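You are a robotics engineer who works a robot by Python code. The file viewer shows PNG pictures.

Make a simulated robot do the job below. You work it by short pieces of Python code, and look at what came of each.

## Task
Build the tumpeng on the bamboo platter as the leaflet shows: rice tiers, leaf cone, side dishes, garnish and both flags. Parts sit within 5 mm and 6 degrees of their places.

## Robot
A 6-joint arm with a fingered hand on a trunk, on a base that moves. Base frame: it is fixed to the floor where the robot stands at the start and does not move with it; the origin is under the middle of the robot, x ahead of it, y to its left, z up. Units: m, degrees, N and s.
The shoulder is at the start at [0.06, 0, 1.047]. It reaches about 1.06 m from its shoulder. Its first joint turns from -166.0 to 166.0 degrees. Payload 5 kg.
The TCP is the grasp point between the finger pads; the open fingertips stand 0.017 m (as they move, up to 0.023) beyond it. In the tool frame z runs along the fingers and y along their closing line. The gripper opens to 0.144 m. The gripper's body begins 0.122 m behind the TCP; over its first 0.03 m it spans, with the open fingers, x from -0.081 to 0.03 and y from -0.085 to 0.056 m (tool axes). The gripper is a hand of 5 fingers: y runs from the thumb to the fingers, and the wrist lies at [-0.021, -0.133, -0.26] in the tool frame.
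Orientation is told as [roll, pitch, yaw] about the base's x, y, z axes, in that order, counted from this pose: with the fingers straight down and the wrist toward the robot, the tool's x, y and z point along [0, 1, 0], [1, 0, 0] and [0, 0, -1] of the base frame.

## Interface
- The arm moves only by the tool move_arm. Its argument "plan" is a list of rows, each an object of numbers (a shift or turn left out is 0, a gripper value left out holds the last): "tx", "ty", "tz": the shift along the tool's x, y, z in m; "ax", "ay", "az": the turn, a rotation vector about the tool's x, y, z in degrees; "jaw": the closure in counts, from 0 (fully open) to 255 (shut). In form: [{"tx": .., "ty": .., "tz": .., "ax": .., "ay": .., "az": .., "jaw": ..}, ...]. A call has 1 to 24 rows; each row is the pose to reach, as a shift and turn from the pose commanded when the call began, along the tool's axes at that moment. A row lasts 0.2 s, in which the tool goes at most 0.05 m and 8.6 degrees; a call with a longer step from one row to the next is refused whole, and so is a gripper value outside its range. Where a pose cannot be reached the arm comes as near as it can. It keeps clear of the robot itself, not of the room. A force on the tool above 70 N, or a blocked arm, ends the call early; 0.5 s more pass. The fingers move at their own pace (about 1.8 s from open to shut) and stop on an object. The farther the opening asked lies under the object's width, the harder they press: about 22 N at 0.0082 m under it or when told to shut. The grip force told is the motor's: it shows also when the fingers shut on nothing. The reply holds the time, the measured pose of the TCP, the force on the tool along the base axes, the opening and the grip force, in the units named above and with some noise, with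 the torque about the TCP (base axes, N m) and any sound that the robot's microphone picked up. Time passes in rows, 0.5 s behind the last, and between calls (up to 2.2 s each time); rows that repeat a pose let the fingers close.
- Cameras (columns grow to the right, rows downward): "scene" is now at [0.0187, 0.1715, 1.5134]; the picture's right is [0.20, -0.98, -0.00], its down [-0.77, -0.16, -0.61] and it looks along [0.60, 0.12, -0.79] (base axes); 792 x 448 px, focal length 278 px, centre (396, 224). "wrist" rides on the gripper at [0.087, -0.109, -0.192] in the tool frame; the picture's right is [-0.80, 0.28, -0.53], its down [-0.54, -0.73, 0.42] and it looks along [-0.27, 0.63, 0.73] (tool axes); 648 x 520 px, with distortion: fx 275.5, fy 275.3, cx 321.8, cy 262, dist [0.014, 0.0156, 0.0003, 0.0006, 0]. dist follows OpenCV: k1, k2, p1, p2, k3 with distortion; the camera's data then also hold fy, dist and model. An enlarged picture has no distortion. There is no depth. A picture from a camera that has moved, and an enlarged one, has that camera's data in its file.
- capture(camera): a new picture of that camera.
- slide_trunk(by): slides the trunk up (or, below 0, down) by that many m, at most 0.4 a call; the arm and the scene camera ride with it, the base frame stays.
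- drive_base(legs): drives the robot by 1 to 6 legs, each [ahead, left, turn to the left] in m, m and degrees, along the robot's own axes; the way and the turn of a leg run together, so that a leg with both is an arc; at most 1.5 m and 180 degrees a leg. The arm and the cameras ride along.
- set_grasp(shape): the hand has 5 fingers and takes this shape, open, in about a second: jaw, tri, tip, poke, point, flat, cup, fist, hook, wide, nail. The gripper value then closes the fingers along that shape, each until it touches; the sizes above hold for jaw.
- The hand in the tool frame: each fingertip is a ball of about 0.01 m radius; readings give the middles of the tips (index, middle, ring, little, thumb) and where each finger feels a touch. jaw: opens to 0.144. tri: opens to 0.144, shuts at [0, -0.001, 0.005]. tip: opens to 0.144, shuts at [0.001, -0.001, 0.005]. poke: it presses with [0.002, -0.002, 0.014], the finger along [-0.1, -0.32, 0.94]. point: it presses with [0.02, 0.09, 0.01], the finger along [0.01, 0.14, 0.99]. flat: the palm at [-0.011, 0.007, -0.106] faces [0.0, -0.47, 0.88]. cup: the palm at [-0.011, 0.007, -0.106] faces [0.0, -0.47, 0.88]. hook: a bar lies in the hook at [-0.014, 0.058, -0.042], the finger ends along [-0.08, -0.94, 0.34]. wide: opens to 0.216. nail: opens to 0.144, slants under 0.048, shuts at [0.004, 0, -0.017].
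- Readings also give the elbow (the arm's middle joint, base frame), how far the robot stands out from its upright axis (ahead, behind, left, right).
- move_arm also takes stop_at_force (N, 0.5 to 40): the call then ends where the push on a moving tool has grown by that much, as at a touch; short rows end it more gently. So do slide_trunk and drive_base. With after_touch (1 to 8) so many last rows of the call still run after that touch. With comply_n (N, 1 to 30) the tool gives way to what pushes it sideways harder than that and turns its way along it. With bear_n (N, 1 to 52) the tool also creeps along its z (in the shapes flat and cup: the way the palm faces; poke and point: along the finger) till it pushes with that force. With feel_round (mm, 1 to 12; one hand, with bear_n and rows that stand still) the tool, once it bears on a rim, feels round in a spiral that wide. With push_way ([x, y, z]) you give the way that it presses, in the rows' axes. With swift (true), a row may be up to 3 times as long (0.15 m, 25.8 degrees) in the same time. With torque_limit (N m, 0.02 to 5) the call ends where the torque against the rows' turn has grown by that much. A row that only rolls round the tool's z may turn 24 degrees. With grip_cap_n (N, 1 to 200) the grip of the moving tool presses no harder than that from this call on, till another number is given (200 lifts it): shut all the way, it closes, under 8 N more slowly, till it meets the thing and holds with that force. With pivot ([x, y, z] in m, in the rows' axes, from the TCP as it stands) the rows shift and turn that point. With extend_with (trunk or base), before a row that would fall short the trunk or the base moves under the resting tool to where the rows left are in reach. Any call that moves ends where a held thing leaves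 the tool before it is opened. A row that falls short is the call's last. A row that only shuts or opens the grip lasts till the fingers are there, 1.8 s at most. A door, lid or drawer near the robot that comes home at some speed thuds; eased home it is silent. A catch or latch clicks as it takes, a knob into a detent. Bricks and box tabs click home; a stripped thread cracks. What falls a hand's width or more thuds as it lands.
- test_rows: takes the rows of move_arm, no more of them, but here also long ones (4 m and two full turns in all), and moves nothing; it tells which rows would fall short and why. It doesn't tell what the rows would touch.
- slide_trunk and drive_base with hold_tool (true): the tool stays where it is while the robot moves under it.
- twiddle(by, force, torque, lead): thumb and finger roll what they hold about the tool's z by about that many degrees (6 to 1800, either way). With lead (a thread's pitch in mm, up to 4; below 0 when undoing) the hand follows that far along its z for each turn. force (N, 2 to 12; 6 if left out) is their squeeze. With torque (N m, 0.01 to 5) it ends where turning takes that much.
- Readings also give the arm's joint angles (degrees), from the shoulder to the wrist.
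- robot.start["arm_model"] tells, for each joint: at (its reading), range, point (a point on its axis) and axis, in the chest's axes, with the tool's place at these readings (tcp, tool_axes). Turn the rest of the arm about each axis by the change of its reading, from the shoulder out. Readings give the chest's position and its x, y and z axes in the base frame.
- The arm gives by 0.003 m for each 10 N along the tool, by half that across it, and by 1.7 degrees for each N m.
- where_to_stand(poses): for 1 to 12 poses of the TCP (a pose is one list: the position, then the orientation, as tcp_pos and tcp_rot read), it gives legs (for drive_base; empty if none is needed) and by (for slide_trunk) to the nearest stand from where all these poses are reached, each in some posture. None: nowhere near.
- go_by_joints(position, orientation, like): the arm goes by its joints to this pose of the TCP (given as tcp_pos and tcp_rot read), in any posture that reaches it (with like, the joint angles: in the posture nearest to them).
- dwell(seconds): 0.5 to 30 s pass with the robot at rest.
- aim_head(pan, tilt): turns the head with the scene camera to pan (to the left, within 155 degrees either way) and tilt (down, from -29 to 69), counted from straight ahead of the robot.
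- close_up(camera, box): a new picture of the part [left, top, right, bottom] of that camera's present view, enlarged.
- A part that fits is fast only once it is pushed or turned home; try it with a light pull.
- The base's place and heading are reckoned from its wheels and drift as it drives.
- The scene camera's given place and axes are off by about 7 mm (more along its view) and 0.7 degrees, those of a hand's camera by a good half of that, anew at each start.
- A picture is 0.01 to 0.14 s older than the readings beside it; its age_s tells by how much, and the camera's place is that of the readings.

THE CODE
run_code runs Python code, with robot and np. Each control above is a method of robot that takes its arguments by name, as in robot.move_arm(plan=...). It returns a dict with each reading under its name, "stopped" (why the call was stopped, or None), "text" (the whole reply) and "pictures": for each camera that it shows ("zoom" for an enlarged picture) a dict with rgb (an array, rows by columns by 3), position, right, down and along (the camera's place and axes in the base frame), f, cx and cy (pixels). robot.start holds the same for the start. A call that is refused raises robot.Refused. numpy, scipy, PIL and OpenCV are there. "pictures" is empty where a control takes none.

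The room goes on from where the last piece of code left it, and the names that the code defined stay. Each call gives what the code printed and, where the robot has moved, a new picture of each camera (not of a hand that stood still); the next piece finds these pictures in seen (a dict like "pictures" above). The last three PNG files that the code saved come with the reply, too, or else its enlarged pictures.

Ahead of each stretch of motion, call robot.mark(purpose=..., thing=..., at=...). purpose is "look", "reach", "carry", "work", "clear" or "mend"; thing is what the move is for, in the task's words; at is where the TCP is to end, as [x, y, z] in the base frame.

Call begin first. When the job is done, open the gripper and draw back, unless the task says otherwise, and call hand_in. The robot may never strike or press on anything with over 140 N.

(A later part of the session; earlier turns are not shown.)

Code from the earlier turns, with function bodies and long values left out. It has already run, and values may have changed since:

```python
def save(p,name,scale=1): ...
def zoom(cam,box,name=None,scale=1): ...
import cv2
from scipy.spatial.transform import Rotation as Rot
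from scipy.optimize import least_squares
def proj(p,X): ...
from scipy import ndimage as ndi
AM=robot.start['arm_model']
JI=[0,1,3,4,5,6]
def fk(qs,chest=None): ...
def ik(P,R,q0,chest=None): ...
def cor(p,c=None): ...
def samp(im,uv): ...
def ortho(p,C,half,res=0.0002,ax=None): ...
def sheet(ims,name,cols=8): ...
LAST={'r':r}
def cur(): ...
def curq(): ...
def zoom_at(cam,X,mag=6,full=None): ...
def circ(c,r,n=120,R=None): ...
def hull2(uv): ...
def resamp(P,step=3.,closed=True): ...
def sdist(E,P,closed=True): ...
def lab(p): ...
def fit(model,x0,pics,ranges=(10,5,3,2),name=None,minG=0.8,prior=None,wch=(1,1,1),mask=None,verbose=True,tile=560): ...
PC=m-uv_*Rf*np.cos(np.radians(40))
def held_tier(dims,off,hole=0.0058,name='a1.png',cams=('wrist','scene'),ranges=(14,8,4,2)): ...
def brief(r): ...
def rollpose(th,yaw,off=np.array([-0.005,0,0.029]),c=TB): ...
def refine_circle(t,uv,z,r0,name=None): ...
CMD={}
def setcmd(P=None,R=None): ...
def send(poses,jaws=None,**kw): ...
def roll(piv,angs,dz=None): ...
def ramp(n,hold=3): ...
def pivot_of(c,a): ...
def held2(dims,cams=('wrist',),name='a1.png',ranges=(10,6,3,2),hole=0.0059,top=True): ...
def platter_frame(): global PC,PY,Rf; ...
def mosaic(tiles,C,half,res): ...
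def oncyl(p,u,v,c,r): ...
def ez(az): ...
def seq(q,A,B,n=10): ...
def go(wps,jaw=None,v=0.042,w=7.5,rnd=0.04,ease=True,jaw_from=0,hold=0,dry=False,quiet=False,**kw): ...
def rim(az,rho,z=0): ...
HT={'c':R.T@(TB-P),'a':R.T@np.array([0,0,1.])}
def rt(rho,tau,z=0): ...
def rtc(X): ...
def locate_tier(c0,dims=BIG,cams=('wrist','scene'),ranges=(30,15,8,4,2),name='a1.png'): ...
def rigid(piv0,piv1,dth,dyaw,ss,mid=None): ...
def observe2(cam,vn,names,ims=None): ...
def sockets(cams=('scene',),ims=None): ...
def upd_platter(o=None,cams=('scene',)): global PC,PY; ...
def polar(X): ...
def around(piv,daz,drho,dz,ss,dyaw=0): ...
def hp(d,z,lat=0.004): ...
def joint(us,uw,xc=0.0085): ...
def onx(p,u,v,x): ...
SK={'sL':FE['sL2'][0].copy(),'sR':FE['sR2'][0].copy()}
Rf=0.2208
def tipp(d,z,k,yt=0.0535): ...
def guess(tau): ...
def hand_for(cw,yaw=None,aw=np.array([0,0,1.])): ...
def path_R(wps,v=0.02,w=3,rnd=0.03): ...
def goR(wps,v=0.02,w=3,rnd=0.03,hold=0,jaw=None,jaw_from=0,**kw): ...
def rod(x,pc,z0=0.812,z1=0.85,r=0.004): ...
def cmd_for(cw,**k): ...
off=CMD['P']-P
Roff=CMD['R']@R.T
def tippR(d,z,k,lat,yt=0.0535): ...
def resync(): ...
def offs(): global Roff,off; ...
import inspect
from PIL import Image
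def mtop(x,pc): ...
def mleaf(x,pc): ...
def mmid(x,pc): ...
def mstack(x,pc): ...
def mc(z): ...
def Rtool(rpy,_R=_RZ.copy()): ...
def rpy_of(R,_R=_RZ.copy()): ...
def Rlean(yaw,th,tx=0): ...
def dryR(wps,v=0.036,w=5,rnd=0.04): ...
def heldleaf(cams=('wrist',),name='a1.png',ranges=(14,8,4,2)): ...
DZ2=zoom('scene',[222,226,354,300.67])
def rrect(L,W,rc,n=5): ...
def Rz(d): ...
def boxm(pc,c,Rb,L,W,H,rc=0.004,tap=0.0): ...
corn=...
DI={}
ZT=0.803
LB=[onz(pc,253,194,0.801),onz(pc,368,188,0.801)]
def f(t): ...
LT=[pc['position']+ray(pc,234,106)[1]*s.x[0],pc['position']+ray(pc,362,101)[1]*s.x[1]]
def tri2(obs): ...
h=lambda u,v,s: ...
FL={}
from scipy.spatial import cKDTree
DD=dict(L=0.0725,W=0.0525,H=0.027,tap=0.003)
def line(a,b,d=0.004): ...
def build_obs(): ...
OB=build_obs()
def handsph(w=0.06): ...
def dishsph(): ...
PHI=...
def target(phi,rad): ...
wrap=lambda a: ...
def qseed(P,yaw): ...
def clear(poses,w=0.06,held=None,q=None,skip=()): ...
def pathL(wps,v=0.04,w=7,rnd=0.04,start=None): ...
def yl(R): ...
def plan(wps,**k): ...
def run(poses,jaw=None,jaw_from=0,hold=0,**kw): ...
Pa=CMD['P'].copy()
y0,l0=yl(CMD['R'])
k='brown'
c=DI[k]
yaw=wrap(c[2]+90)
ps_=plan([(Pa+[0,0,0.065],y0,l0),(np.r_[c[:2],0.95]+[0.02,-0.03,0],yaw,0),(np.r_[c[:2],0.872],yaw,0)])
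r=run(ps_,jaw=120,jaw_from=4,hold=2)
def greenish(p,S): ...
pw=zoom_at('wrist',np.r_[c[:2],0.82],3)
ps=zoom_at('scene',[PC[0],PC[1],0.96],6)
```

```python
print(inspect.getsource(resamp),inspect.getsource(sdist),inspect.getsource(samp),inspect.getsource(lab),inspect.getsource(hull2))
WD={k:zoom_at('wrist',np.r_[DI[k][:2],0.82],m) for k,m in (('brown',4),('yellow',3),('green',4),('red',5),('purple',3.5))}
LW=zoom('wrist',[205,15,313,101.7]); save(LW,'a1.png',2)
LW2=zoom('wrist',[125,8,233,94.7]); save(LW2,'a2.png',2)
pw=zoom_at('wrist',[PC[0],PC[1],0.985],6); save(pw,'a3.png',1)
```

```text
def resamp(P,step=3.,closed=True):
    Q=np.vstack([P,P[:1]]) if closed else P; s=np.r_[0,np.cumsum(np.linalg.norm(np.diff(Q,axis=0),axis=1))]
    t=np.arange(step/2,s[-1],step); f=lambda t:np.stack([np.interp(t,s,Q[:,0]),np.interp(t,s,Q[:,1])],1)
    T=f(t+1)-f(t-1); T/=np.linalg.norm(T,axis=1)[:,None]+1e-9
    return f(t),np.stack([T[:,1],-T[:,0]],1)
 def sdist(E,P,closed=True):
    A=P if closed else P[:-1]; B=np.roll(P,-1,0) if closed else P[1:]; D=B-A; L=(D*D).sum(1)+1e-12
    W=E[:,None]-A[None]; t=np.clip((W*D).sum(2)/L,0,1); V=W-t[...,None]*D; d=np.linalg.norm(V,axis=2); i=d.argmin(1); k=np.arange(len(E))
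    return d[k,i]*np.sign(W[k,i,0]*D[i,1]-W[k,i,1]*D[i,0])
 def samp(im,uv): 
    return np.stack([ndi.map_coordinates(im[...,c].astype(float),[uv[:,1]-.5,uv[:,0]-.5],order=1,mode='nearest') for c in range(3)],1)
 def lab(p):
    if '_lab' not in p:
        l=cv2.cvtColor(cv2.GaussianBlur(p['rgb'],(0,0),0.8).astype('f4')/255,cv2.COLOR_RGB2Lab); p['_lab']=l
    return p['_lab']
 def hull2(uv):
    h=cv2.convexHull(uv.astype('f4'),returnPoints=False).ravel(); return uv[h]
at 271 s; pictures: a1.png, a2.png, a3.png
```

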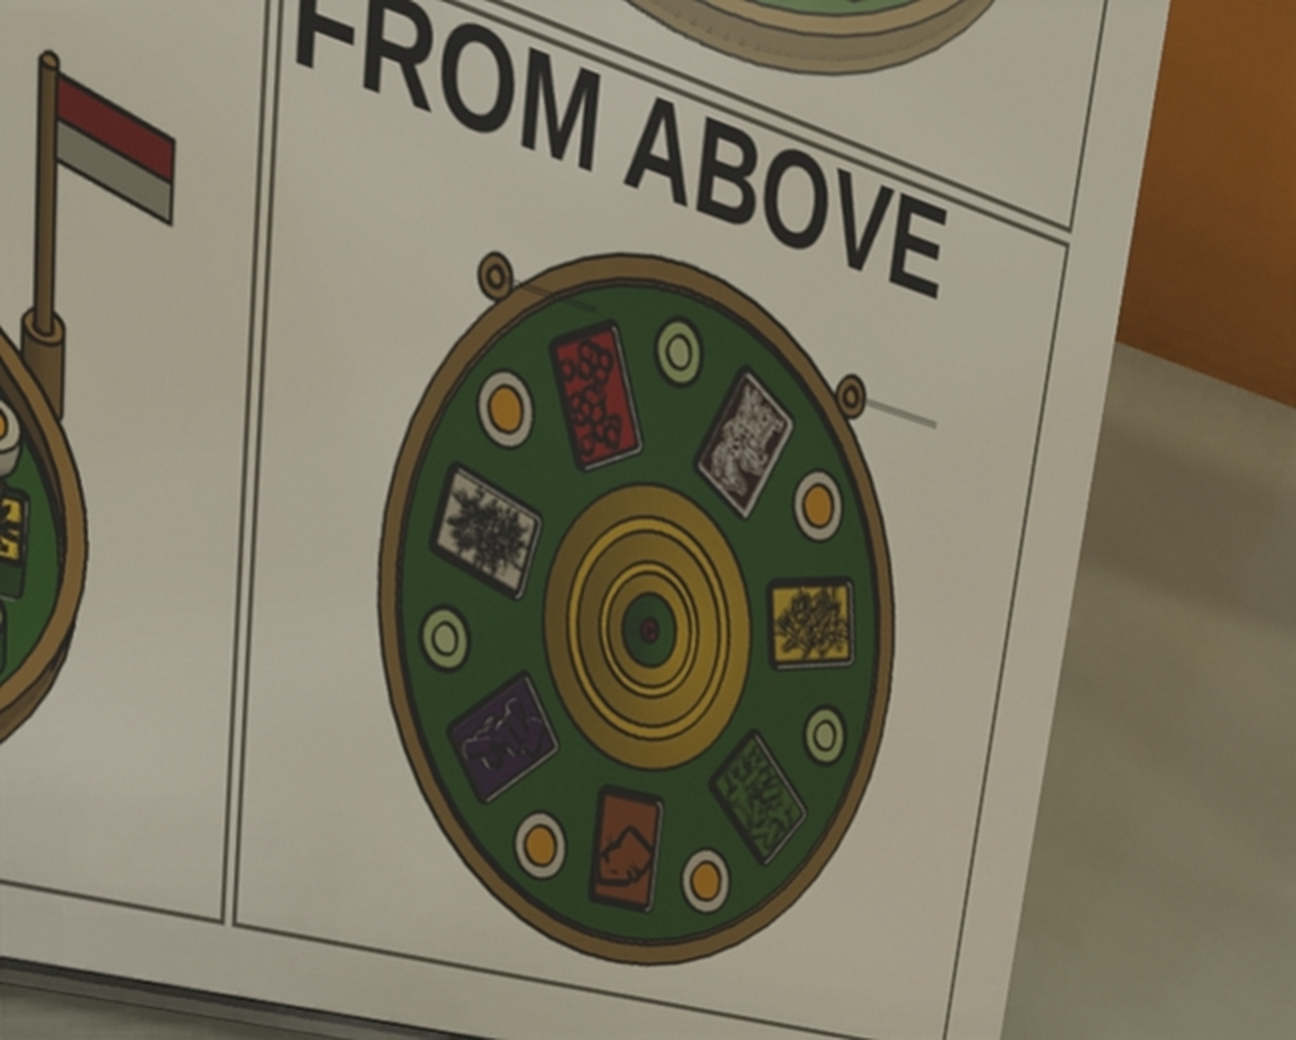

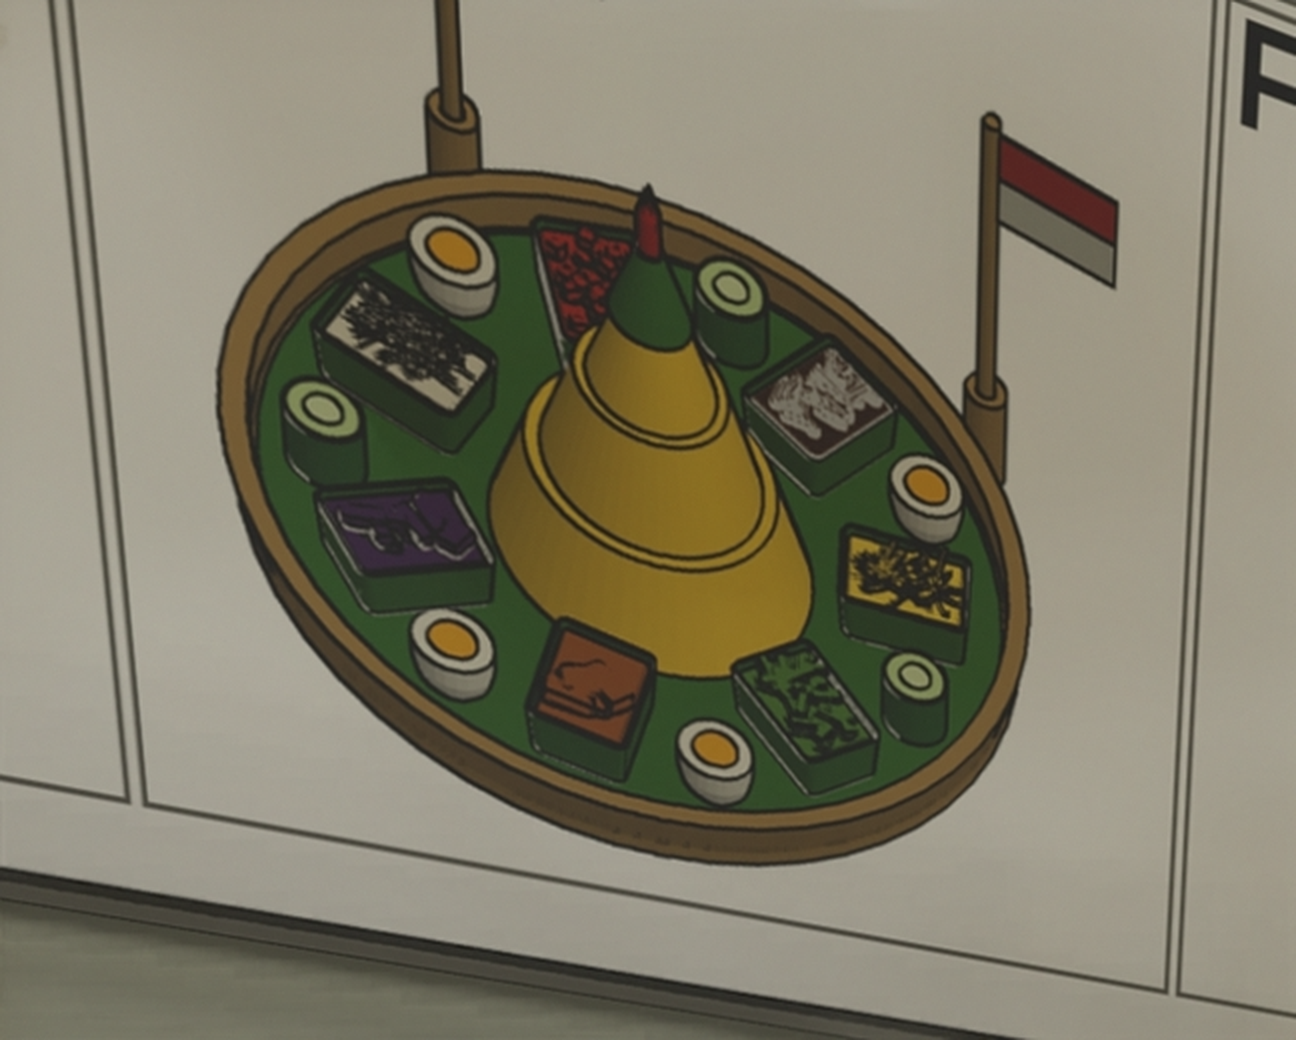

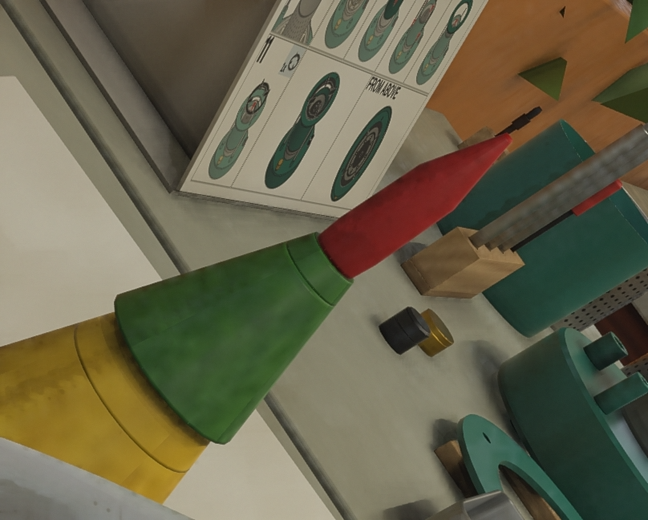

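```python
pts={'sL':(495,276),'sR':(850,397),'c':(649,629),'egg141':(505,409),'egg38':(817,507),'egg-64':(706,880),'egg-115':(540,845),'cuc90':(679,352),'cuc-13':(824,735),'cuc-167':(444,638)}
ang={'sL':130,'sR':50,'c':0,'egg141':141.43,'egg38':38.57,'egg-64':-64.29,'egg-115':-115.71,'cuc90':90,'cuc-13':-12.86,'cuc-167':-167.14}
src=np.array([pts[k] for k in pts],float)/2-.5
def solveH(rg):
    dst=np.array([(Rf if k[0]=='s' else 0 if k=='c' else rg)*np.array([np.cos(np.radians(ang[k])),np.sin(np.radians(ang[k]))]) for k in pts])
    Hm,_=cv2.findHomography(src,dst); return Hm,(cv2.perspectiveTransform(src[None],Hm)[0]-dst)
s=least_squares(lambda v:solveH(v[0])[1].ravel()*1000,[0.1618],diff_step=1e-3); Hm,e=solveH(s.x[0]); print('garnish radius',s.x,np.abs(e).max())
sc=2200; Mx=np.array([[sc,0,550],[0,-sc,550],[0,0,1.]])@Hm
TV=cv2.warpPerspective(LW['rgb'],Mx,(1100,1100),flags=cv2.INTER_CUBIC); v=cv2.convertScaleAbs(TV,alpha=1.7)
for k,ph in PHI.items():
    Q=(rrect(0.0725,0.0525,0.004)+[0.620*Rf,0,0])@Rz(ph).T
    for u in resamp(np.c_[550+Q[:,0]*sc,550-Q[:,1]*sc],9)[0]: cv2.circle(v,(int(u[0]),int(u[1])),1,(255,0,255),-1)
for rr in (0.0843,0.196,0.2094):
    for a in np.radians(np.arange(0,360,3)): cv2.circle(v,(int(550+rr*sc*np.cos(a)),int(550+rr*sc*np.sin(a))),1,(0,255,255),-1)
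Image.fromarray(v).save('a1.png')
rows=[]
for k,ph in PHI.items():
    T_=np.eye(3); T_[:2,:2]=Rz(-ph)[:2,:2]; T_[0,2]=-0.620*Rf
    a=cv2.warpPerspective(LW['rgb'],np.array([[4000,0,170],[0,-4000,125],[0,0,1.]])@T_@Hm,(340,250),flags=cv2.INTER_CUBIC)
    th=DI[k][2]; im,_=ortho(cor(corn[k][0]),np.r_[DI[k][:2],0.8305],0.0425,res=0.00025,ax=(ez(th),ez(th-90)))
    b=im[45:295]; rows.append(np.hstack([cv2.convertScaleAbs(a,alpha=2),cv2.convertScaleAbs(b,alpha=1.6),cv2.convertScaleAbs(b[::-1,::-1].copy(),alpha=1.6)]))
Image.fromarray(np.vstack(rows[:4])).save('a2.png'); Image.fromarray(np.vstack(rows[4:])).save('a3.png')
```

```text
garnish radius [0.1616] 0.0005440918371324571
at 271 s; pictures: a1.png, a2.png, a3.png
```

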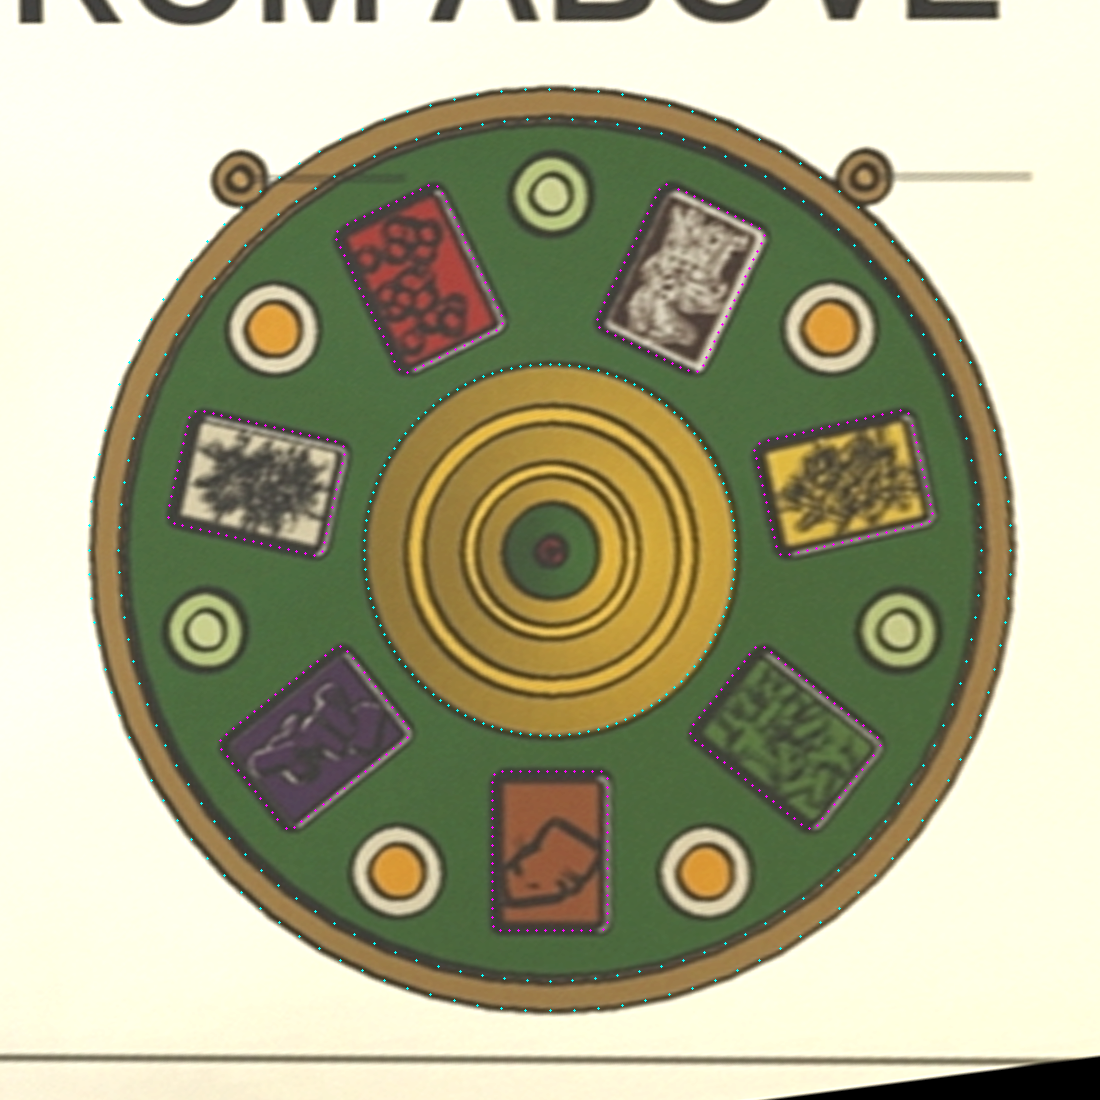

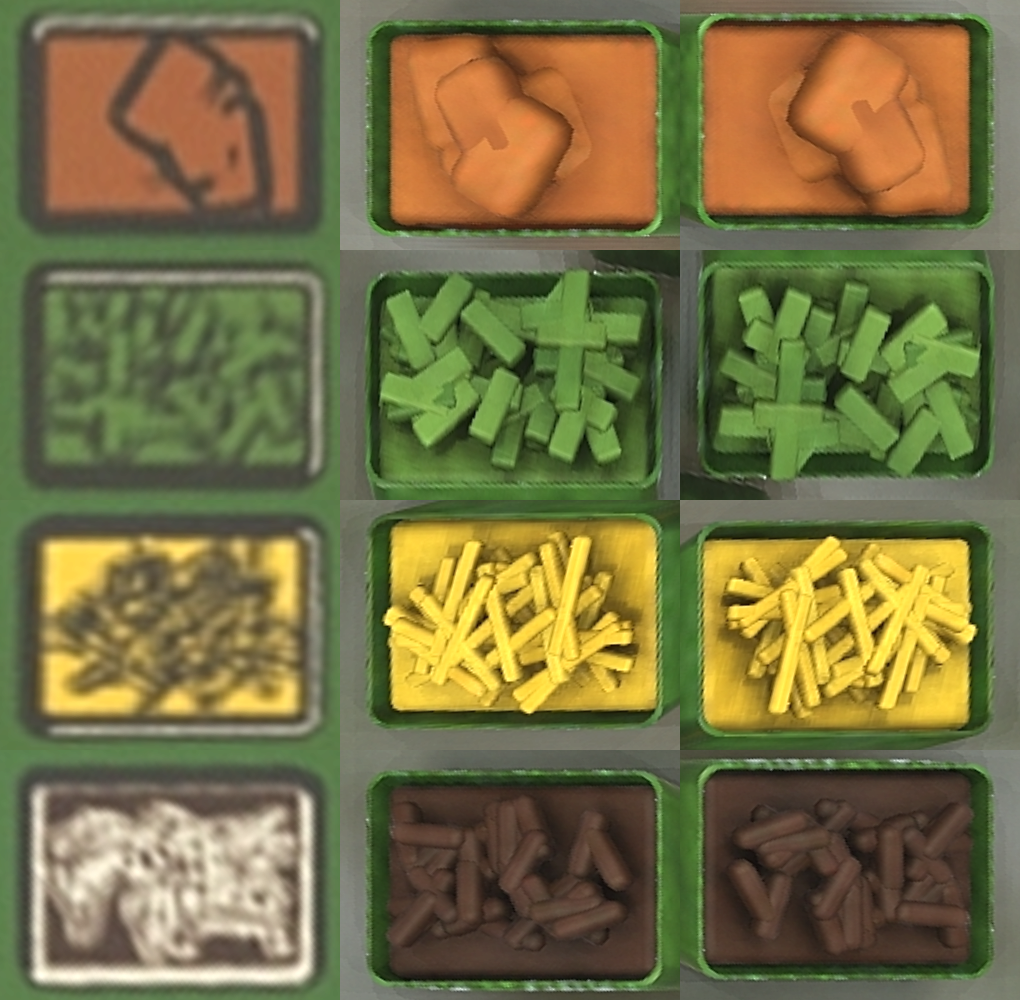

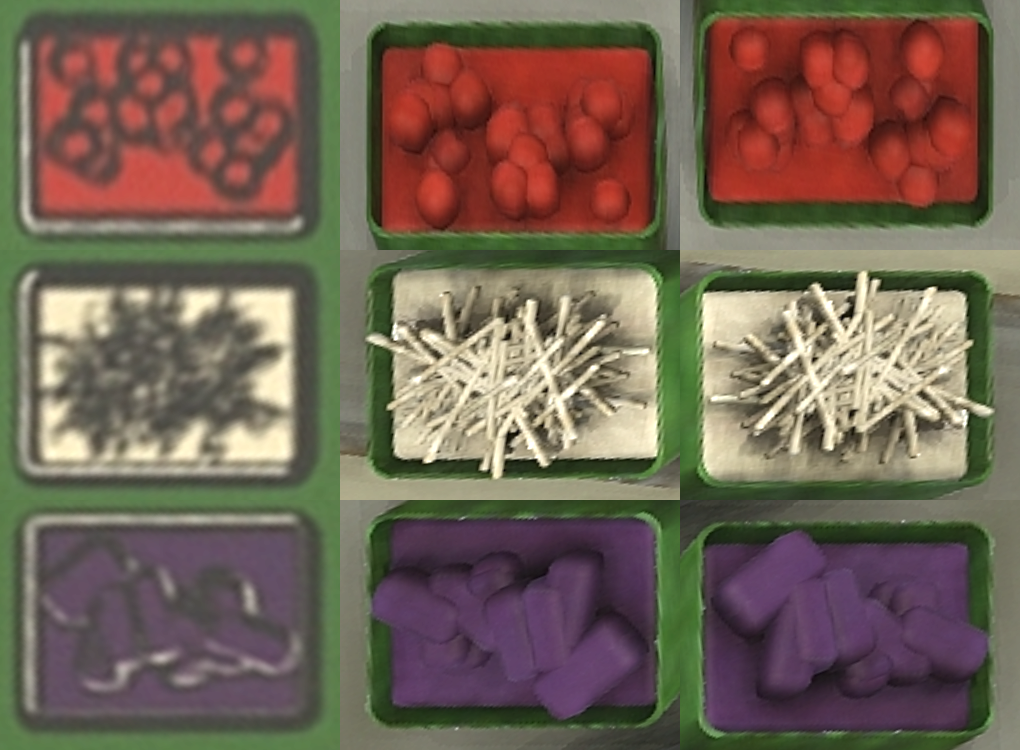

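```python
def track(P,yaw,lean,ch=None,tx=0):
    """IK by turning from the arm's own azimuth to the yaw (continuous branch)"""
    ch=np.array(LAST['r']['chest position']) if ch is None else ch
    az=np.degrees(np.arctan2(P[1]-ch[1],P[0]-0.06-ch[0])); sg=1 if yaw>az else -1
    q=np.array([-az,40,80,30*sg,60,-100*sg]); y1=az+60*sg
    for s in np.linspace(0,1,8): q,e=ik(P,Rlean(y1+(yaw-y1)*s,lean*s,tx*s),q,ch)
    return q,e
for nm,P,yaw in (('green place',target(PHI['green'],0.137)[0]+[0,0,0.022],165.3),('white place',target(PHI['white'],0.137)[0]+[0,0,0.022],191),('white place-',target(PHI['white'],0.137)[0]+[0,0,0.022],-169),('purple place',target(PHI['purple'],0.137)[0]+[0,0,0.022],-117.6),('brown place',target(PHI['brown'],0.137)[0]+[0,0,0.022],-91.9),('white pick',np.r_[DI['white'][:2],0.825],120.8),('purple pick',np.r_[DI['purple'][:2],0.825],103)):
    print(nm)
    for lean in (-8,0,6,12,18):
        o=[]
        for dz in (0,0.06):
            q,e=track(P+[0,0,dz],yaw,lean); o.append((q.round(),round(e,1)))
        cl=clear([(P,Rlean(yaw,lean))],q=o[0][0])[0]
        print('  ',lean,*o[0],'| up',*o[1],{a:b for a,b in cl.items() if a not in('n','dq','m5','ik') and b<50})
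k='yellow'; th=DI[k][2]; im,_=ortho(cor(WD[k]),np.r_[DI[k][:2],0.834],0.0425,res=0.00025,ax=(ez(th),ez(th-90)))
Image.fromarray(np.hstack([rows[2][:,:340],cv2.convertScaleAbs(im[45:295],alpha=1.4),cv2.convertScaleAbs(im[45:295][::-1,::-1].copy(),alpha=1.4)])).resize((1530,375)).save('a1.png')
```

```text
green place
   -8 [ -21.   31.   98.   -6.   88. -172.] 77.9 | up [ -21.   25.   97.   -8.   95. -172.] 81.4 {'tump': 30, 'rim': 38}
   0 [ -22.   34.   93.  -12.   95. -172.] 55.6 | up [ -22.   29.   92.  -14.  101. -172.] 61.9 {'tump': 19, 'rim': 40}
   6 [ -23.   37.   89.  -16.  100. -172.] 41.5 | up [ -23.   32.   89.  -19.  107. -172.] 49.9 {'tump': 10, 'rim': 41}
   12 [ -23.   41.   85.  -22.  107. -172.] 30.1 | up [ -24.   35.   85.  -24.  112. -172.] 40.5 {'tump': 3, 'rim': 42}
   18 [ -25.   44.   80.  -27.  113. -172.] 21.8 | up [ -25.   38.   81.  -30.  118. -172.] 34.2 {'tump': -8, 'rim': 41}
white place
   -8 [ -44.   52.   62.  -12.  101. -172.] 100.2 | up [ -44.   47.   62.  -13.  106. -172.] 105.7 {'rim': 42}
   0 [ -45.   55.   57.  -18.  108. -172.] 88.3 | up [ -45.   50.   58.  -19.  112. -172.] 96.3 {'rim': 41}
   6 [ -46.   57.   54.  -23.  112. -172.] 83.3 | up [ -46.   52.   55.  -25.  116. -172.] 92.8 {'tump': 49, 'rim': 35}
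   12 [ -47.   59.   51.  -28.  117. -172.] 81.8 | up [ -47.   54.   52.  -30.  121. -172.] 92.5 {'tump': 49, 'rim': 30}
   18 [ -48.   61.   48.  -34.  122. -172.] 83.6 | up [ -48.   56.   50.  -35.  125. -172.] 95.1 {'tump': 48, 'rim': 24}
white place-
   -8 [-39.  68.  35. -28. 136. 155.] 0.0 | up [-39.  66.  30. -37. 149. 148.] 0.0 {'tump': 31, 'rim': 42}
   0 [-41.  79.  14. -54. 164. 141.] 1.5 | up [-41.  70.  22. -54. 164. 141.] 8.3 {'tump': 22, 'rim': 41}
   6 [-43.  78.  16. -58. 164. 143.] 12.4 | up [-43.  70.  24. -58. 164. 144.] 19.8 {'tump': 36, 'rim': 35}
   12 [-45.  77.  18. -61. 164. 146.] 24.0 | up [-45.  69.  25. -61. 164. 146.] 31.8 {'tump': 49, 'rim': 30}
   18 [-46.  76.  20. -65. 164. 149.] 36.1 | up [-46.  68.  27. -65. 164. 149.] 44.3 {'tump': 48, 'rim': 24}
purple place
   -8 [-50.  47.  73. -43. 122. 123.] 0.0 | up [-50.  43.  71. -50. 132. 117.] 0.0 {'rim': 42}
   0 [-53.  46.  75. -46. 118. 132.] 0.0 | up [-53.  42.  73. -52. 128. 125.] 0.0 {'rim': 41}
   6 [-55.  45.  76. -48. 117. 138.] 0.0 | up [-55.  41.  74. -54. 126. 131.] 0.0 {'tump': 49, 'rim': 35}
   12 [-57.  45.  77. -51. 116. 143.] 0.0 | up [-57.  41.  75. -57. 125. 137.] 0.0 {'tump': 49, 'rim': 30}
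   18 [-60.  46.  78. -55. 116. 149.] 0.0 | up [-60.  41.  76. -60. 125. 142.] 0.0 {'tump': 48, 'rim': 24}
brown place
   -8 [-36.  80.  12. -90. 152.  56.] 9.3 | up [ -36.   76.   12. -101.  163.   44.] 13.8 {'tump': -9, 'rim': 38, 'flag1': -3}
   0 [-38.  68.  35. -73. 127.  85.] 0.0 | up [-38.  66.  30. -81. 137.  75.] 0.0 {'tump': 19, 'rim': 40, 'flag1': 10}
   6 [-39.  61.  47. -69. 114.  99.] 0.0 | up [-39.  58.  44. -73. 122.  92.] 0.0 {'tump': 10, 'rim': 41, 'flag1': 29}
   12 [-40.  57.  56. -67. 106. 111.] 0.0 | up [-40.  53.  54. -71. 112. 104.] 0.0 {'tump': 3, 'rim': 42, 'flag1': 49}
   18 [-42.  54.  63. -68.  99. 121.] 0.0 | up [-42.  50.  62. -70. 105. 115.] 0.0 {'tump': -8, 'rim': 41}
white pick
   -8 [-59.  81.  12.  13.  70. -93.] 40.1 | up [-59.  77.  12.  11.  74. -92.] 43.5 {}
   0 [-58.  82.  12.  15.  74. -92.] 63.0 | up [-58.  77.  12.  12.  78. -91.] 66.1 {}
   6 [-57.  82.  12.  16.  77. -91.] 79.9 | up [-57.  78.  12.  14.  81. -90.] 82.9 {}
   12 [-56.  82.  12.  17.  80. -90.] 96.7 | up [-56.  78.  12.  15.  84. -88.] 99.4 {}
   18 [-56.  82.  12.  18.  83. -88.] 113.2 | up [-55.  79.  12.  16.  87. -87.] 115.6 {}
purple pick
   -8 [-56.  86.   2.   3.  74. -76.] 5.2 | up [-56.  81.   2.   1.  79. -76.] 1.2 {}
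   0 [-54.  81.  12.  10.  74. -77.] 12.4 | up [-54.  77.  12.   7.  78. -76.] 16.1 {}
   6 [-53.  81.  12.  12.  77. -77.] 27.0 | up [-53.  77.  12.  10.  81. -76.] 30.4 {}
   12 [-52.  82.  12.  15.  80. -77.] 41.5 | up [-52.  78.  12.  13.  83. -76.] 44.4 {}
   18 [-51.  83.  12.  17.  82. -77.] 55.7 | up [-51.  78.  12.  15.  86. -76.] 58.1 {}
at 271 s; pictures: a1.png
```

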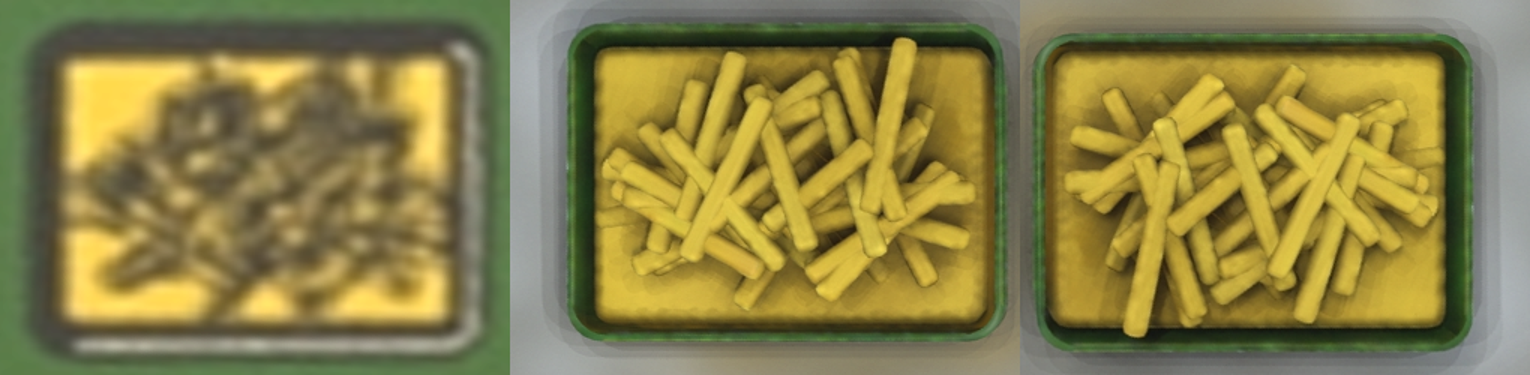

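```python
ch0=np.array(LAST['r']['chest position'])
def rep(nm,P,yaw,leans,dch=np.zeros(3)):
    print(nm,yaw,dch)
    for lean in leans:
        q,e=track(P,yaw,lean,ch0+dch); q2,e2=track(P+[0,0,0.055],yaw,lean,ch0+dch)
        sv=LAST['r']['chest position']; LAST['r']['chest position']=list(ch0+dch)
        cl=clear([(P,Rlean(yaw,lean))],q=q)[0]; LAST['r']['chest position']=sv
        print('  ',lean,q.round(),round(e,1),'| up',q2.round(),round(e2,1),{a:b for a,b in cl.items() if a not in('n','dq','m5','ik') and b<45})
TG={k:target(PHI[k],0.137)[0]+[0,0,0.022] for k in PHI}; PK={k:np.r_[DI[k][:2],0.825] for k in DI}
rep('white pick',PK['white'],120.8,(-15,-20,-25))
rep('white place',TG['white'],-169,(-15,-20,-25))
rep('purple pick',PK['purple'],103,(-6,-10,-14))
rep('yellow pick',PK['yellow'],-56.2,(6,10,14))
for y_ in (145,150,155): rep('green place',TG['green'],y_,(0,4))
print([AM['range'][j] for j in JI])
for d in (0.25,0.32):
    dch=d*ez(114)
    rep('white pick',PK['white'],-59.2,(0,),dch); rep('purple pick',PK['purple'],-77,(0,),dch); rep('green pick',PK['green'],-138,(0,),dch)
```

```text
white pick 120.8 [0. 0. 0.]
   -15 [-60.  81.  12.  12.  66. -93.] 20.1 | up [-60.  78.  12.  10.  70. -92.] 23.1 {}
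   -20 [-61.  82.  12.  11.  63. -94.] 5.8 | up [-61.  78.  12.   9.  67. -93.] 8.7 {}
   -25 [-62.  87.   2.   8.  64. -93.] 6.3 | up [-62.  83.   2.   5.  68. -92.] 3.5 {}
white place -169 [0. 0. 0.]
   -15 [-37.  82.  10. -44. 164. 134.] 22.7 | up [-37.  60.  41. -23. 136. 151.] 0.0 {'tump': -15, 'rim': 42}
   -20 [-36.  83.   8. -41. 164. 131.] 29.7 | up [-35.  58.  47. -16. 130. 150.] 0.0 {'tump': -27, 'rim': 41}
   -25 [-34.  85.   6. -37. 164. 129.] 36.0 | up [-34.  56.  51. -11. 126. 148.] 0.0 {'tump': -36, 'rim': 41}
purple pick 103 [0. 0. 0.]
   -6 [-56.  86.   2.   4.  75. -76.] 0.3 | up [-56.  77.  12.   5.  75. -76.] 1.2 {}
   -10 [-56.  86.   2.   2.  73. -76.] 10.1 | up [-56.  82.   2.   0.  77. -76.] 6.5 {}
   -14 [-57.  86.   2.   0.  71. -75.] 19.8 | up [-57.  82.   2.  -2.  76. -75.] 16.1 {}
yellow pick -56.2 [0. 0. 0.]
   6 [-78.  81.  12. -80. 132.  83.] 31.2 | up [-78.  77.  12. -84. 137.  78.] 34.4 {}
   10 [-79.  81.  12. -80. 130.  87.] 21.8 | up [-79.  77.  12. -85. 136.  81.] 24.8 {}
   14 [-79.  82.  12. -81. 129.  91.] 12.7 | up [-79.  78.  12. -85. 134.  85.] 15.5 {}
green place 145 [0. 0. 0.]
   0 [ -14.   34.   94.   -1.   95. -172.] 0.0 | up [ -14.   30.   92.   -5.  102. -172.] 0.8 {'tump': 6, 'rim': 28}
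   4 [ -15.   36.   91.   -5.   98. -169.] 0.0 | up [ -15.   32.   89.   -8.  106. -170.] 0.0 {'tump': 1, 'rim': 29}
green place 150 [0. 0. 0.]
   0 [ -16.   35.   93.   -4.   96. -172.] 13.2 | up [ -16.   30.   92.   -7.  102. -172.] 15.8 {'tump': 9, 'rim': 31}
   4 [ -16.   37.   90.   -8.  100. -172.] 3.6 | up [ -16.   33.   88.  -11.  107. -172.] 7.8 {'tump': 4, 'rim': 32}
green place 155 [0. 0. 0.]
   0 [ -18.   35.   93.   -7.   96. -172.] 27.2 | up [ -18.   30.   92.  -10.  102. -172.] 30.8 {'tump': 13, 'rim': 34}
   4 [ -18.   37.   89.  -10.  100. -172.] 17.6 | up [ -18.   32.   89.  -13.  106. -172.] 22.8 {'tump': 8, 'rim': 35}
[[-164.0, 164.0], [-84.0, 118.0], [2.0, 147.0], [-164.0, 164.0], [-164.0, 164.0], [-172.0, 172.0]]
white pick -59.2 [-0.1017  0.2284  0.    ]
   0 [-62.  81.  12. -79. 129.  71.] 23.9 | up [-62.  77.  12. -83. 134.  65.] 27.4 {}
purple pick -77 [-0.1017  0.2284  0.    ]
   0 [-55.  81.  12. -82. 139.  74.] 25.6 | up [-55.  77.  12. -88. 145.  67.] 29.2 {}
green pick -138 [-0.1017  0.2284  0.    ]
   0 [-42.  75.  23. -74. 164. 106.] 10.2 | up [-42.  67.  29. -74. 164. 106.] 18.4 {}
white pick -59.2 [-0.1302  0.2923  0.    ]
   0 [-57.  72.  28. -74. 120.  76.] 0.0 | up [-57.  72.  21. -80. 130.  66.] 0.0 {}
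purple pick -77 [-0.1302  0.2923  0.    ]
   0 [-51.  81.  12. -85. 141.  69.] 1.0 | up [-51.  77.  12. -91. 147.  61.] 4.5 {}
green pick -138 [-0.1302  0.2923  0.    ]
   0 [-37.  71.  30. -71. 157. 108.] 0.0 | up [-37.  65.  33. -77. 164. 100.] 6.2 {}
at 271 s; pictures: none, as the robot has not moved
```

```python
def ccw(P): 
    return P if cv2.contourArea(P.astype('f4'),True)>0 else P[::-1]
def chan(p,kind):
    key='_c'+kind
    if key not in p:
        f=cv2.GaussianBlur(p['rgb'].astype('f4'),(0,0),0.9); r,g,b=f[...,0],f[...,1],f[...,2]
        p[key]={'green':100*(g-r)/(g+r+25),'L':100*np.log(r+g+b+20)/2,'yolk':100*(r-b)/(r+b+25),'gb':100*(g-b)/(g+b+25)}[kind]
    return p[key]
def fit2(model,x0,pics,ranges=(10,5,3,2),name=None,prior=None,minG=1.5,tile=500,verbose=True):
    """model(x,pc,ip)-> list of (polygon, channel, sign[, keep]); sign=+1: the channel is higher inside"""
    x=np.array(x0,float); pcs=[cor(p) for p in pics]
    for rg in ranges:
        E=[]
        for ip,(p,pc) in enumerate(zip(pics,pcs)):
            h,w=p['rgb'].shape[:2]
            for ic,m in enumerate(model(x,pc,ip)):
                Pq,kind,sg=m[:3]; S,Nn=resamp(ccw(Pq),3,True); ok=(S[:,0]>rg+2)&(S[:,0]<w-rg-2)&(S[:,1]>rg+2)&(S[:,1]<h-rg-2)
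                if len(m)>3: ok&=m[3](S)
                S,Nn=S[ok],Nn[ok]
                if not len(S): continue
                ts=np.arange(-rg-1,rg+1.01,0.25); U=(S[:,None]+ts[None,:,None]*Nn[:,None]).reshape(-1,2)
                V=ndi.map_coordinates(chan(p,kind),[U[:,1]-.5,U[:,0]-.5],order=1,mode='nearest').reshape(len(S),len(ts))
                G=-sg*(V[:,8:]-V[:,:-8])/2; tt=ts[4:-4]; i=G.argmax(1); g=G.max(1); ok=(g>minG)&(i>0)&(i<len(tt)-1)
                if ok.sum(): E.append((ip,ic,(S+tt[i][:,None]*Nn)[ok]))
        def f(x):
            M=[model(x,pc,ip) for ip,pc in enumerate(pcs)]; r=[sdist(e,ccw(M[ip][ic][0]),True) for ip,ic,e in E]
            if prior is not None: r.append(prior(x))
            return np.concatenate(r)
        s=least_squares(f,x,loss='cauchy',f_scale=max(0.6,rg/5),x_scale='jac',max_nfev=25,jac=lambda x:numjac(f,x)); x=s.x
    if verbose: print(x,'n',len(s.fun),'inl',round(float((np.abs(s.fun)<1).mean()),2))
    if name is not None:
        ims=[]
        for ip,(p,pc) in enumerate(zip(pics,pcs)):
            M=model(x,pc,ip); A=np.vstack([m[0] for m in M]); h,w=p['rgb'].shape[:2]
            lo=np.clip(A.min(0)-25,0,[w,h]); hi=np.clip(A.max(0)+25,0,[w,h]); sc=tile/max(max(hi-lo),1)
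            im=cv2.warpAffine(p['rgb'],np.array([[sc,0,(.5-lo[0])*sc-.5],[0,sc,(.5-lo[1])*sc-.5]]),(tile,tile),flags=cv2.INTER_CUBIC); im=cv2.convertScaleAbs(im,alpha=1.4)
            for m in M:
                for u in resamp((m[0]-lo)*sc,8,True)[0]: cv2.circle(im,(int((u[0]-.5)*16),int((u[1]-.5)*16)),12,(255,0,255),-1,cv2.LINE_AA,4)
            ims.append(im)
        if isinstance(name,list): name+=ims
        else: sheet(ims,name,min(3,len(ims)))
    return x
def numjac(f,x):
    f0=f(x); J=np.zeros((len(f0),len(x)))
    for i in range(len(x)):
        d=2e-5 if abs(x[i])<2 else 2e-3; y=x.copy(); y[i]+=d; J[:,i]=(f(y)-f0)/d
    return J
def clip(A,B):
    out=list(ccw(A)); B=ccw(B)
    for a,b in zip(B,np.roll(B,-1,0)):
        if not len(out): break
        Q=np.array(out); s=(b[0]-a[0])*(Q[:,1]-a[1])-(b[1]-a[1])*(Q[:,0]-a[0])
        if (s>=0).all(): continue
        out=[]
        for i in range(len(Q)):
            j=(i+1)%len(Q)
            if s[i]>=0: out.append(Q[i])
            if (s[i]>=0)!=(s[j]>=0): out.append(Q[i]+(Q[j]-Q[i])*s[i]/(s[i]-s[j]))
    return np.array(out)
def dishm(pc,c,Rb,D,k,sil=True):
    L,W,H,tap,t,df=D; pr=lambda l,w,rc,z:proj(pc,(rrect(l,w,rc,3)+[0,0,z])@Rb.T+c)
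    out=[]
    if sil: out.append((hull2(np.vstack([pr(L-2*tap,W-2*tap,0.004,0),pr(L,W,0.004,H)])),'green',1))
    food=clip(pr(L-2*t,W-2*t,0.002,H),pr(L-2*t-0.001,W-2*t-0.001,0.002,H-df))
    out.append((food,'L',1) if k=='green' else (food,'green',-1))
    return out
ims=[]; res={}
for k in ('brown','yellow','red','purple'):
    res[k]=fit2(lambda x,pc,ip:dishm(pc,np.array([x[0],x[1],x[3]]),Rz(x[2]),x[4:],k),[*DI[k],ZT,0.0725,0.0525,0.028,0.003,0.0015,0.004],[WD[k],corn[k][0]],ranges=(10,6,4,2),name=ims,tile=390)
sheet(ims,'a1.png',4)
```

```text
Traceback (most recent call last):
  File "code105", line 69, in <module>
    res[k]=fit2(lambda x,pc,ip:dishm(pc,np.array([x[0],x[1],x[3]]),Rz(x[2]),x[4:],k),[*DI[k],ZT,0.0725,0.0525,0.028,0.003,0.0015,0.004],[WD[k],corn[k][0]],ranges=(10,6,4,2),name=ims,tile=390)
           ~~~~^^^^^^^^^^^^^^^^^^^^^^^^^^^^^^^^^^^^^^^^^^^^^^^^^^^^^^^^^^^^^^^^^^^^^^^^^^^^^^^^^^^^^^^^^^^^^^^^^^^^^^^^^^^^^^^^^^^^^^^^^^^^^^^^^^^^^^^^^^^^^^^^^^^^^^^^^^^^^^^^^^^^^^^^^^^^^^^^
  File "code105", line 29, in fit2
    s=least_squares(f,x,loss='cauchy',f_scale=max(0.6,rg/5),x_scale='jac',max_nfev=25,jac=lambda x:numjac(f,x)); x=s.x
  File "code105", line 26, in f
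    M=[model(x,pc,ip) for ip,pc in enumerate(pcs)]; r=[sdist(e,ccw(M[ip][ic][0]),True) for ip,ic,e in E]
                                                               ~~~^^^^^^^^^^^^^^
  File "code105", line 2, in ccw
    return P if cv2.contourArea(P.astype('f4'),True)>0 else P[::-1]
                ~~~~~~~~~~~~~~~^^^^^^^^^^^^^^^^^^^^^
cv2.error: OpenCV(4.12.0) /io/opencv/modules/imgproc/src/shapedescr.cpp:315: error: (-215:Assertion failed) npoints >= 0 && (depth == CV_32F || depth == CV_32S) in function 'contourArea'
at 271 s; pictures: none, as the robot has not moved
```

```python
ims=[]; res={}
for k in ('brown','yellow','red','purple'):
    x0=np.array([*DI[k],ZT,0.0725,0.0525,0.028,0.003,0.0015,0.004])
    res[k]=fit2(lambda x,pc,ip:dishm(pc,np.array([x[0],x[1],x[3]]),Rz(x[2]),x[4:],k),x0,[WD[k],corn[k][0]],ranges=(10,6,4,2),name=ims,tile=390,prior=lambda x:(x-x0)/[.005,.005,3,.003,.002,.002,.003,.002,.0005,.002])
sheet(ims,'a1.png',4)
```

```text
[   0.331     0.5764 -117.0497    0.805     0.0729    0.0531    0.0265    0.0035    0.0015    0.005 ] n 682 inl 0.88
[   0.3453    0.7072 -146.2186    0.8053    0.0733    0.0534    0.0261    0.0043    0.0012    0.0065] n 871 inl 0.87
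[  0.5319   0.6541 -58.8016   0.807    0.0723   0.0526   0.0249   0.0017   0.0007   0.0051] n 729 inl 0.82
[   0.4629    0.76   -166.8981    0.8076    0.0742    0.0533    0.0244    0.0033    0.0025    0.0034] n 833 inl 0.8
at 271 s; pictures: a1.png
```

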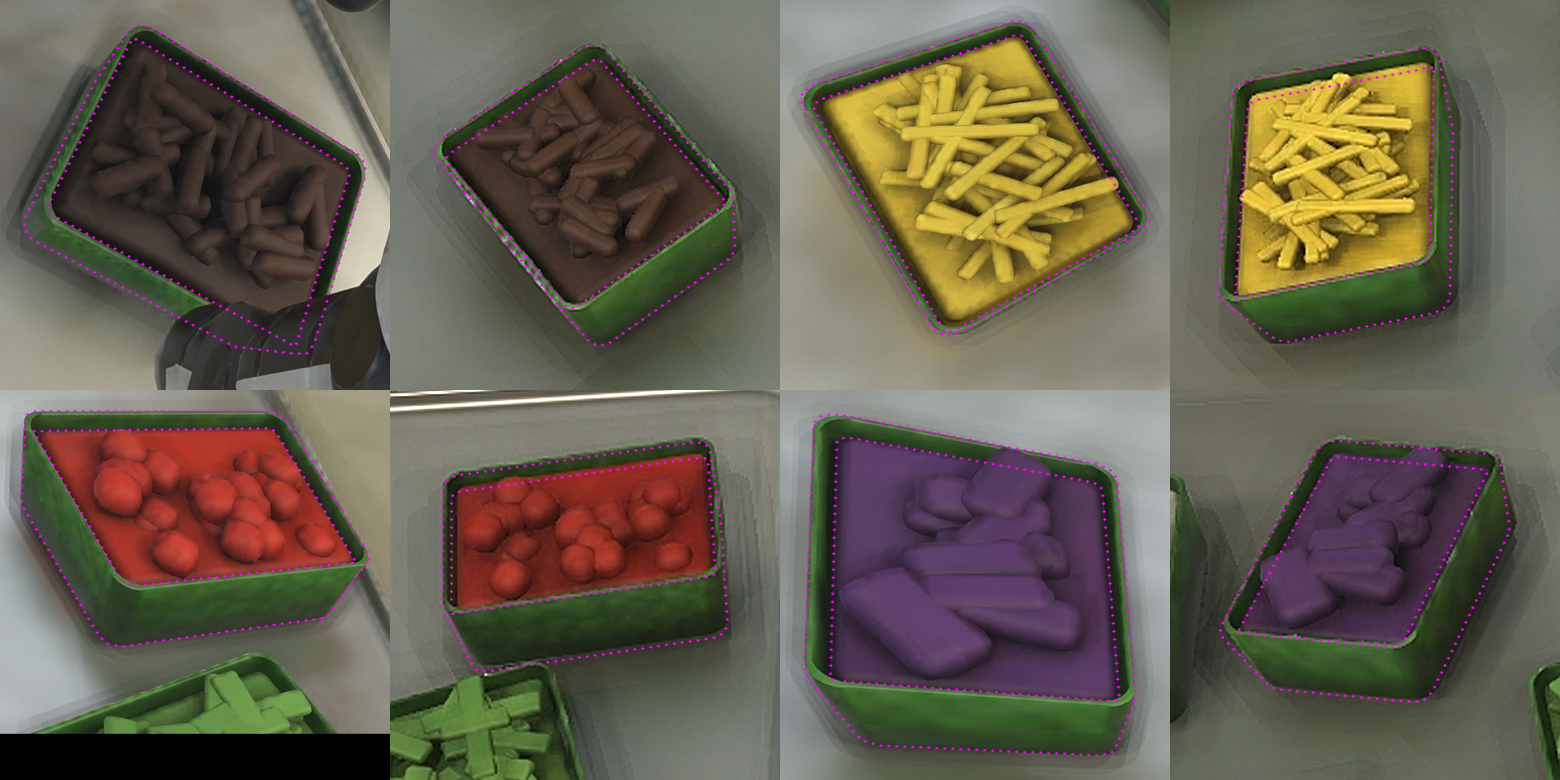

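```python
DM=np.array([0.0727,0.0527,0.0268,0.003,0.0015,0.0045]); ZT=0.8047
def dish_on(k,x0,z,pics,name=None,sil=True,ranges=(12,7,4,2),tile=420):
    x0=np.array(x0,float)
    return fit2(lambda x,pc,ip:dishm(pc,np.array([x[0],x[1],z]),Rz(x[2]),DM,k,sil),x0,pics,ranges=ranges,name=name,tile=tile,prior=lambda x:(x-x0)/[.01,.01,6])
for k in DI: DI[k]=dish_on(k,DI[k],ZT,[corn[k][0]],ranges=(8,5,3,2))
OUT=dict(brown=180,yellow=0,green=180,orange=180,red=180,white=180,purple=180)
for k in DI: DI[k][2]=wrap(DI[k][2]+OUT[k])
print(DI)
k='brown'; c=dish_on(k,DI[k],ZT,[WD[k]])
def grab(P,yaw,lean=0,cap=14,rows=6):
    offs(); R=Roff@Rlean(yaw,lean)
    r=goR([(np.array(P)+off,R)],v=0.02,w=4)
    r=send([(CMD['P'],CMD['R'])]*rows,[255]*rows,grip_cap_n=cap); brief(r); return r
def helddish(k,cams=('wrist',),name='a1.png',sil=True,ranges=(12,7,4,2),upd=True,sig=(.004,.004,.002,.06,.06,.1)):
    P,R=cur(); c0=P+R@HT['c']; Rb=R@HT['R']
    pics=[zoom_at(cm,c0+[0,0,0.015],3 if cm=='wrist' else 6) for cm in cams]; x0=np.r_[c0,0,0,0]
    x=fit2(lambda x,pc,ip:dishm(pc,x[:3],Rot.from_rotvec(x[3:]).as_matrix()@Rb,DM,k,sil),x0,pics,ranges=ranges,name=name,prior=lambda x:(x-x0)/np.array(sig)*3,verbose=False)
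    Rn=Rot.from_rotvec(x[3:]).as_matrix()@Rb; e=Rot.from_matrix(Rn).as_euler('xyz',degrees=True)
    print('dish',x[:3],'rpy',e.round(1),'in tool',R.T@(x[:3]-P),'change',((x[:3]-c0)*1000).round(1),np.degrees(x[3:]).round(1))
    if upd: HT['c']=R.T@(x[:3]-P); HT['R']=R.T@Rn
    return x[:3],Rn
yaw=wrap(c[2]-90); Rg=Rlean(yaw,0)
r=grab(np.r_[c[:2],0.826],yaw)
P,R=cur(); HT['c']=R.T@(np.r_[c[:2],ZT]-P); HT['R']=R.T@Rz(c[2]); _=helddish(k)
```

```text
[   0.4252    0.828  -149.3207] n 177 inl 0.77
[   0.465     0.7612 -167.0855] n 220 inl 0.85
[  0.5336   0.6546 -59.2598] n 247 inl 0.62
[  0.4439   0.6482 -48.3016] n 205 inl 0.75
[   0.3464    0.7081 -146.2495] n 206 inl 0.79
[   0.3318    0.5764 -116.6347] n 280 inl 0.78
[   0.2346    0.6929 -106.909 ] n 254 inl 0.85
{'white': array([ 0.4252,  0.828 , 30.6793]), 'purple': array([ 0.465 ,  0.7612, 12.9145]), 'red': array([  0.5336,   0.6546, 120.7402]), 'green': array([  0.4439,   0.6482, 131.6984]), 'yellow': array([   0.3464,    0.7081, -146.2495]), 'brown': array([ 0.3318,  0.5764, 63.3653]), 'orange': array([ 0.2346,  0.6929, 73.091 ])}
[ 0.331   0.5765 63.0854] n 423 inl 0.77
t 274.4 pos [0.3319, 0.5768, 0.8272] [0.2, 0.0, -26.9] meanF  [-0.14, 0.02, 0.06] F [0.1, -0.4, 0.1] T [-0.01, 0.03, 0.02] w 0.0479 gf 13.9 None
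   tips [[0.0014, 0.033, 0.0055], [-0.012, -0.0033, -0.0827], [-0.0354, -0.009, -0.0921], [-0.0517, -0.0078, -0.0991], [0.0005, -0.0337, 0.0037]] 
   touch  [[0.0012, 0.0265, 0.0055], -, -, -, [-0.0013, -0.0259, 0.0034]]
dish [0.3302 0.5758 0.8088] rpy [-0.5  3.4 55.5] in tool [-0.0017 -0.0011  0.0184] change [-0.8 -0.7  4.1] [-3.2  1.3 -7.6]
at 274 s; pictures: scene, wrist, a1.png
```

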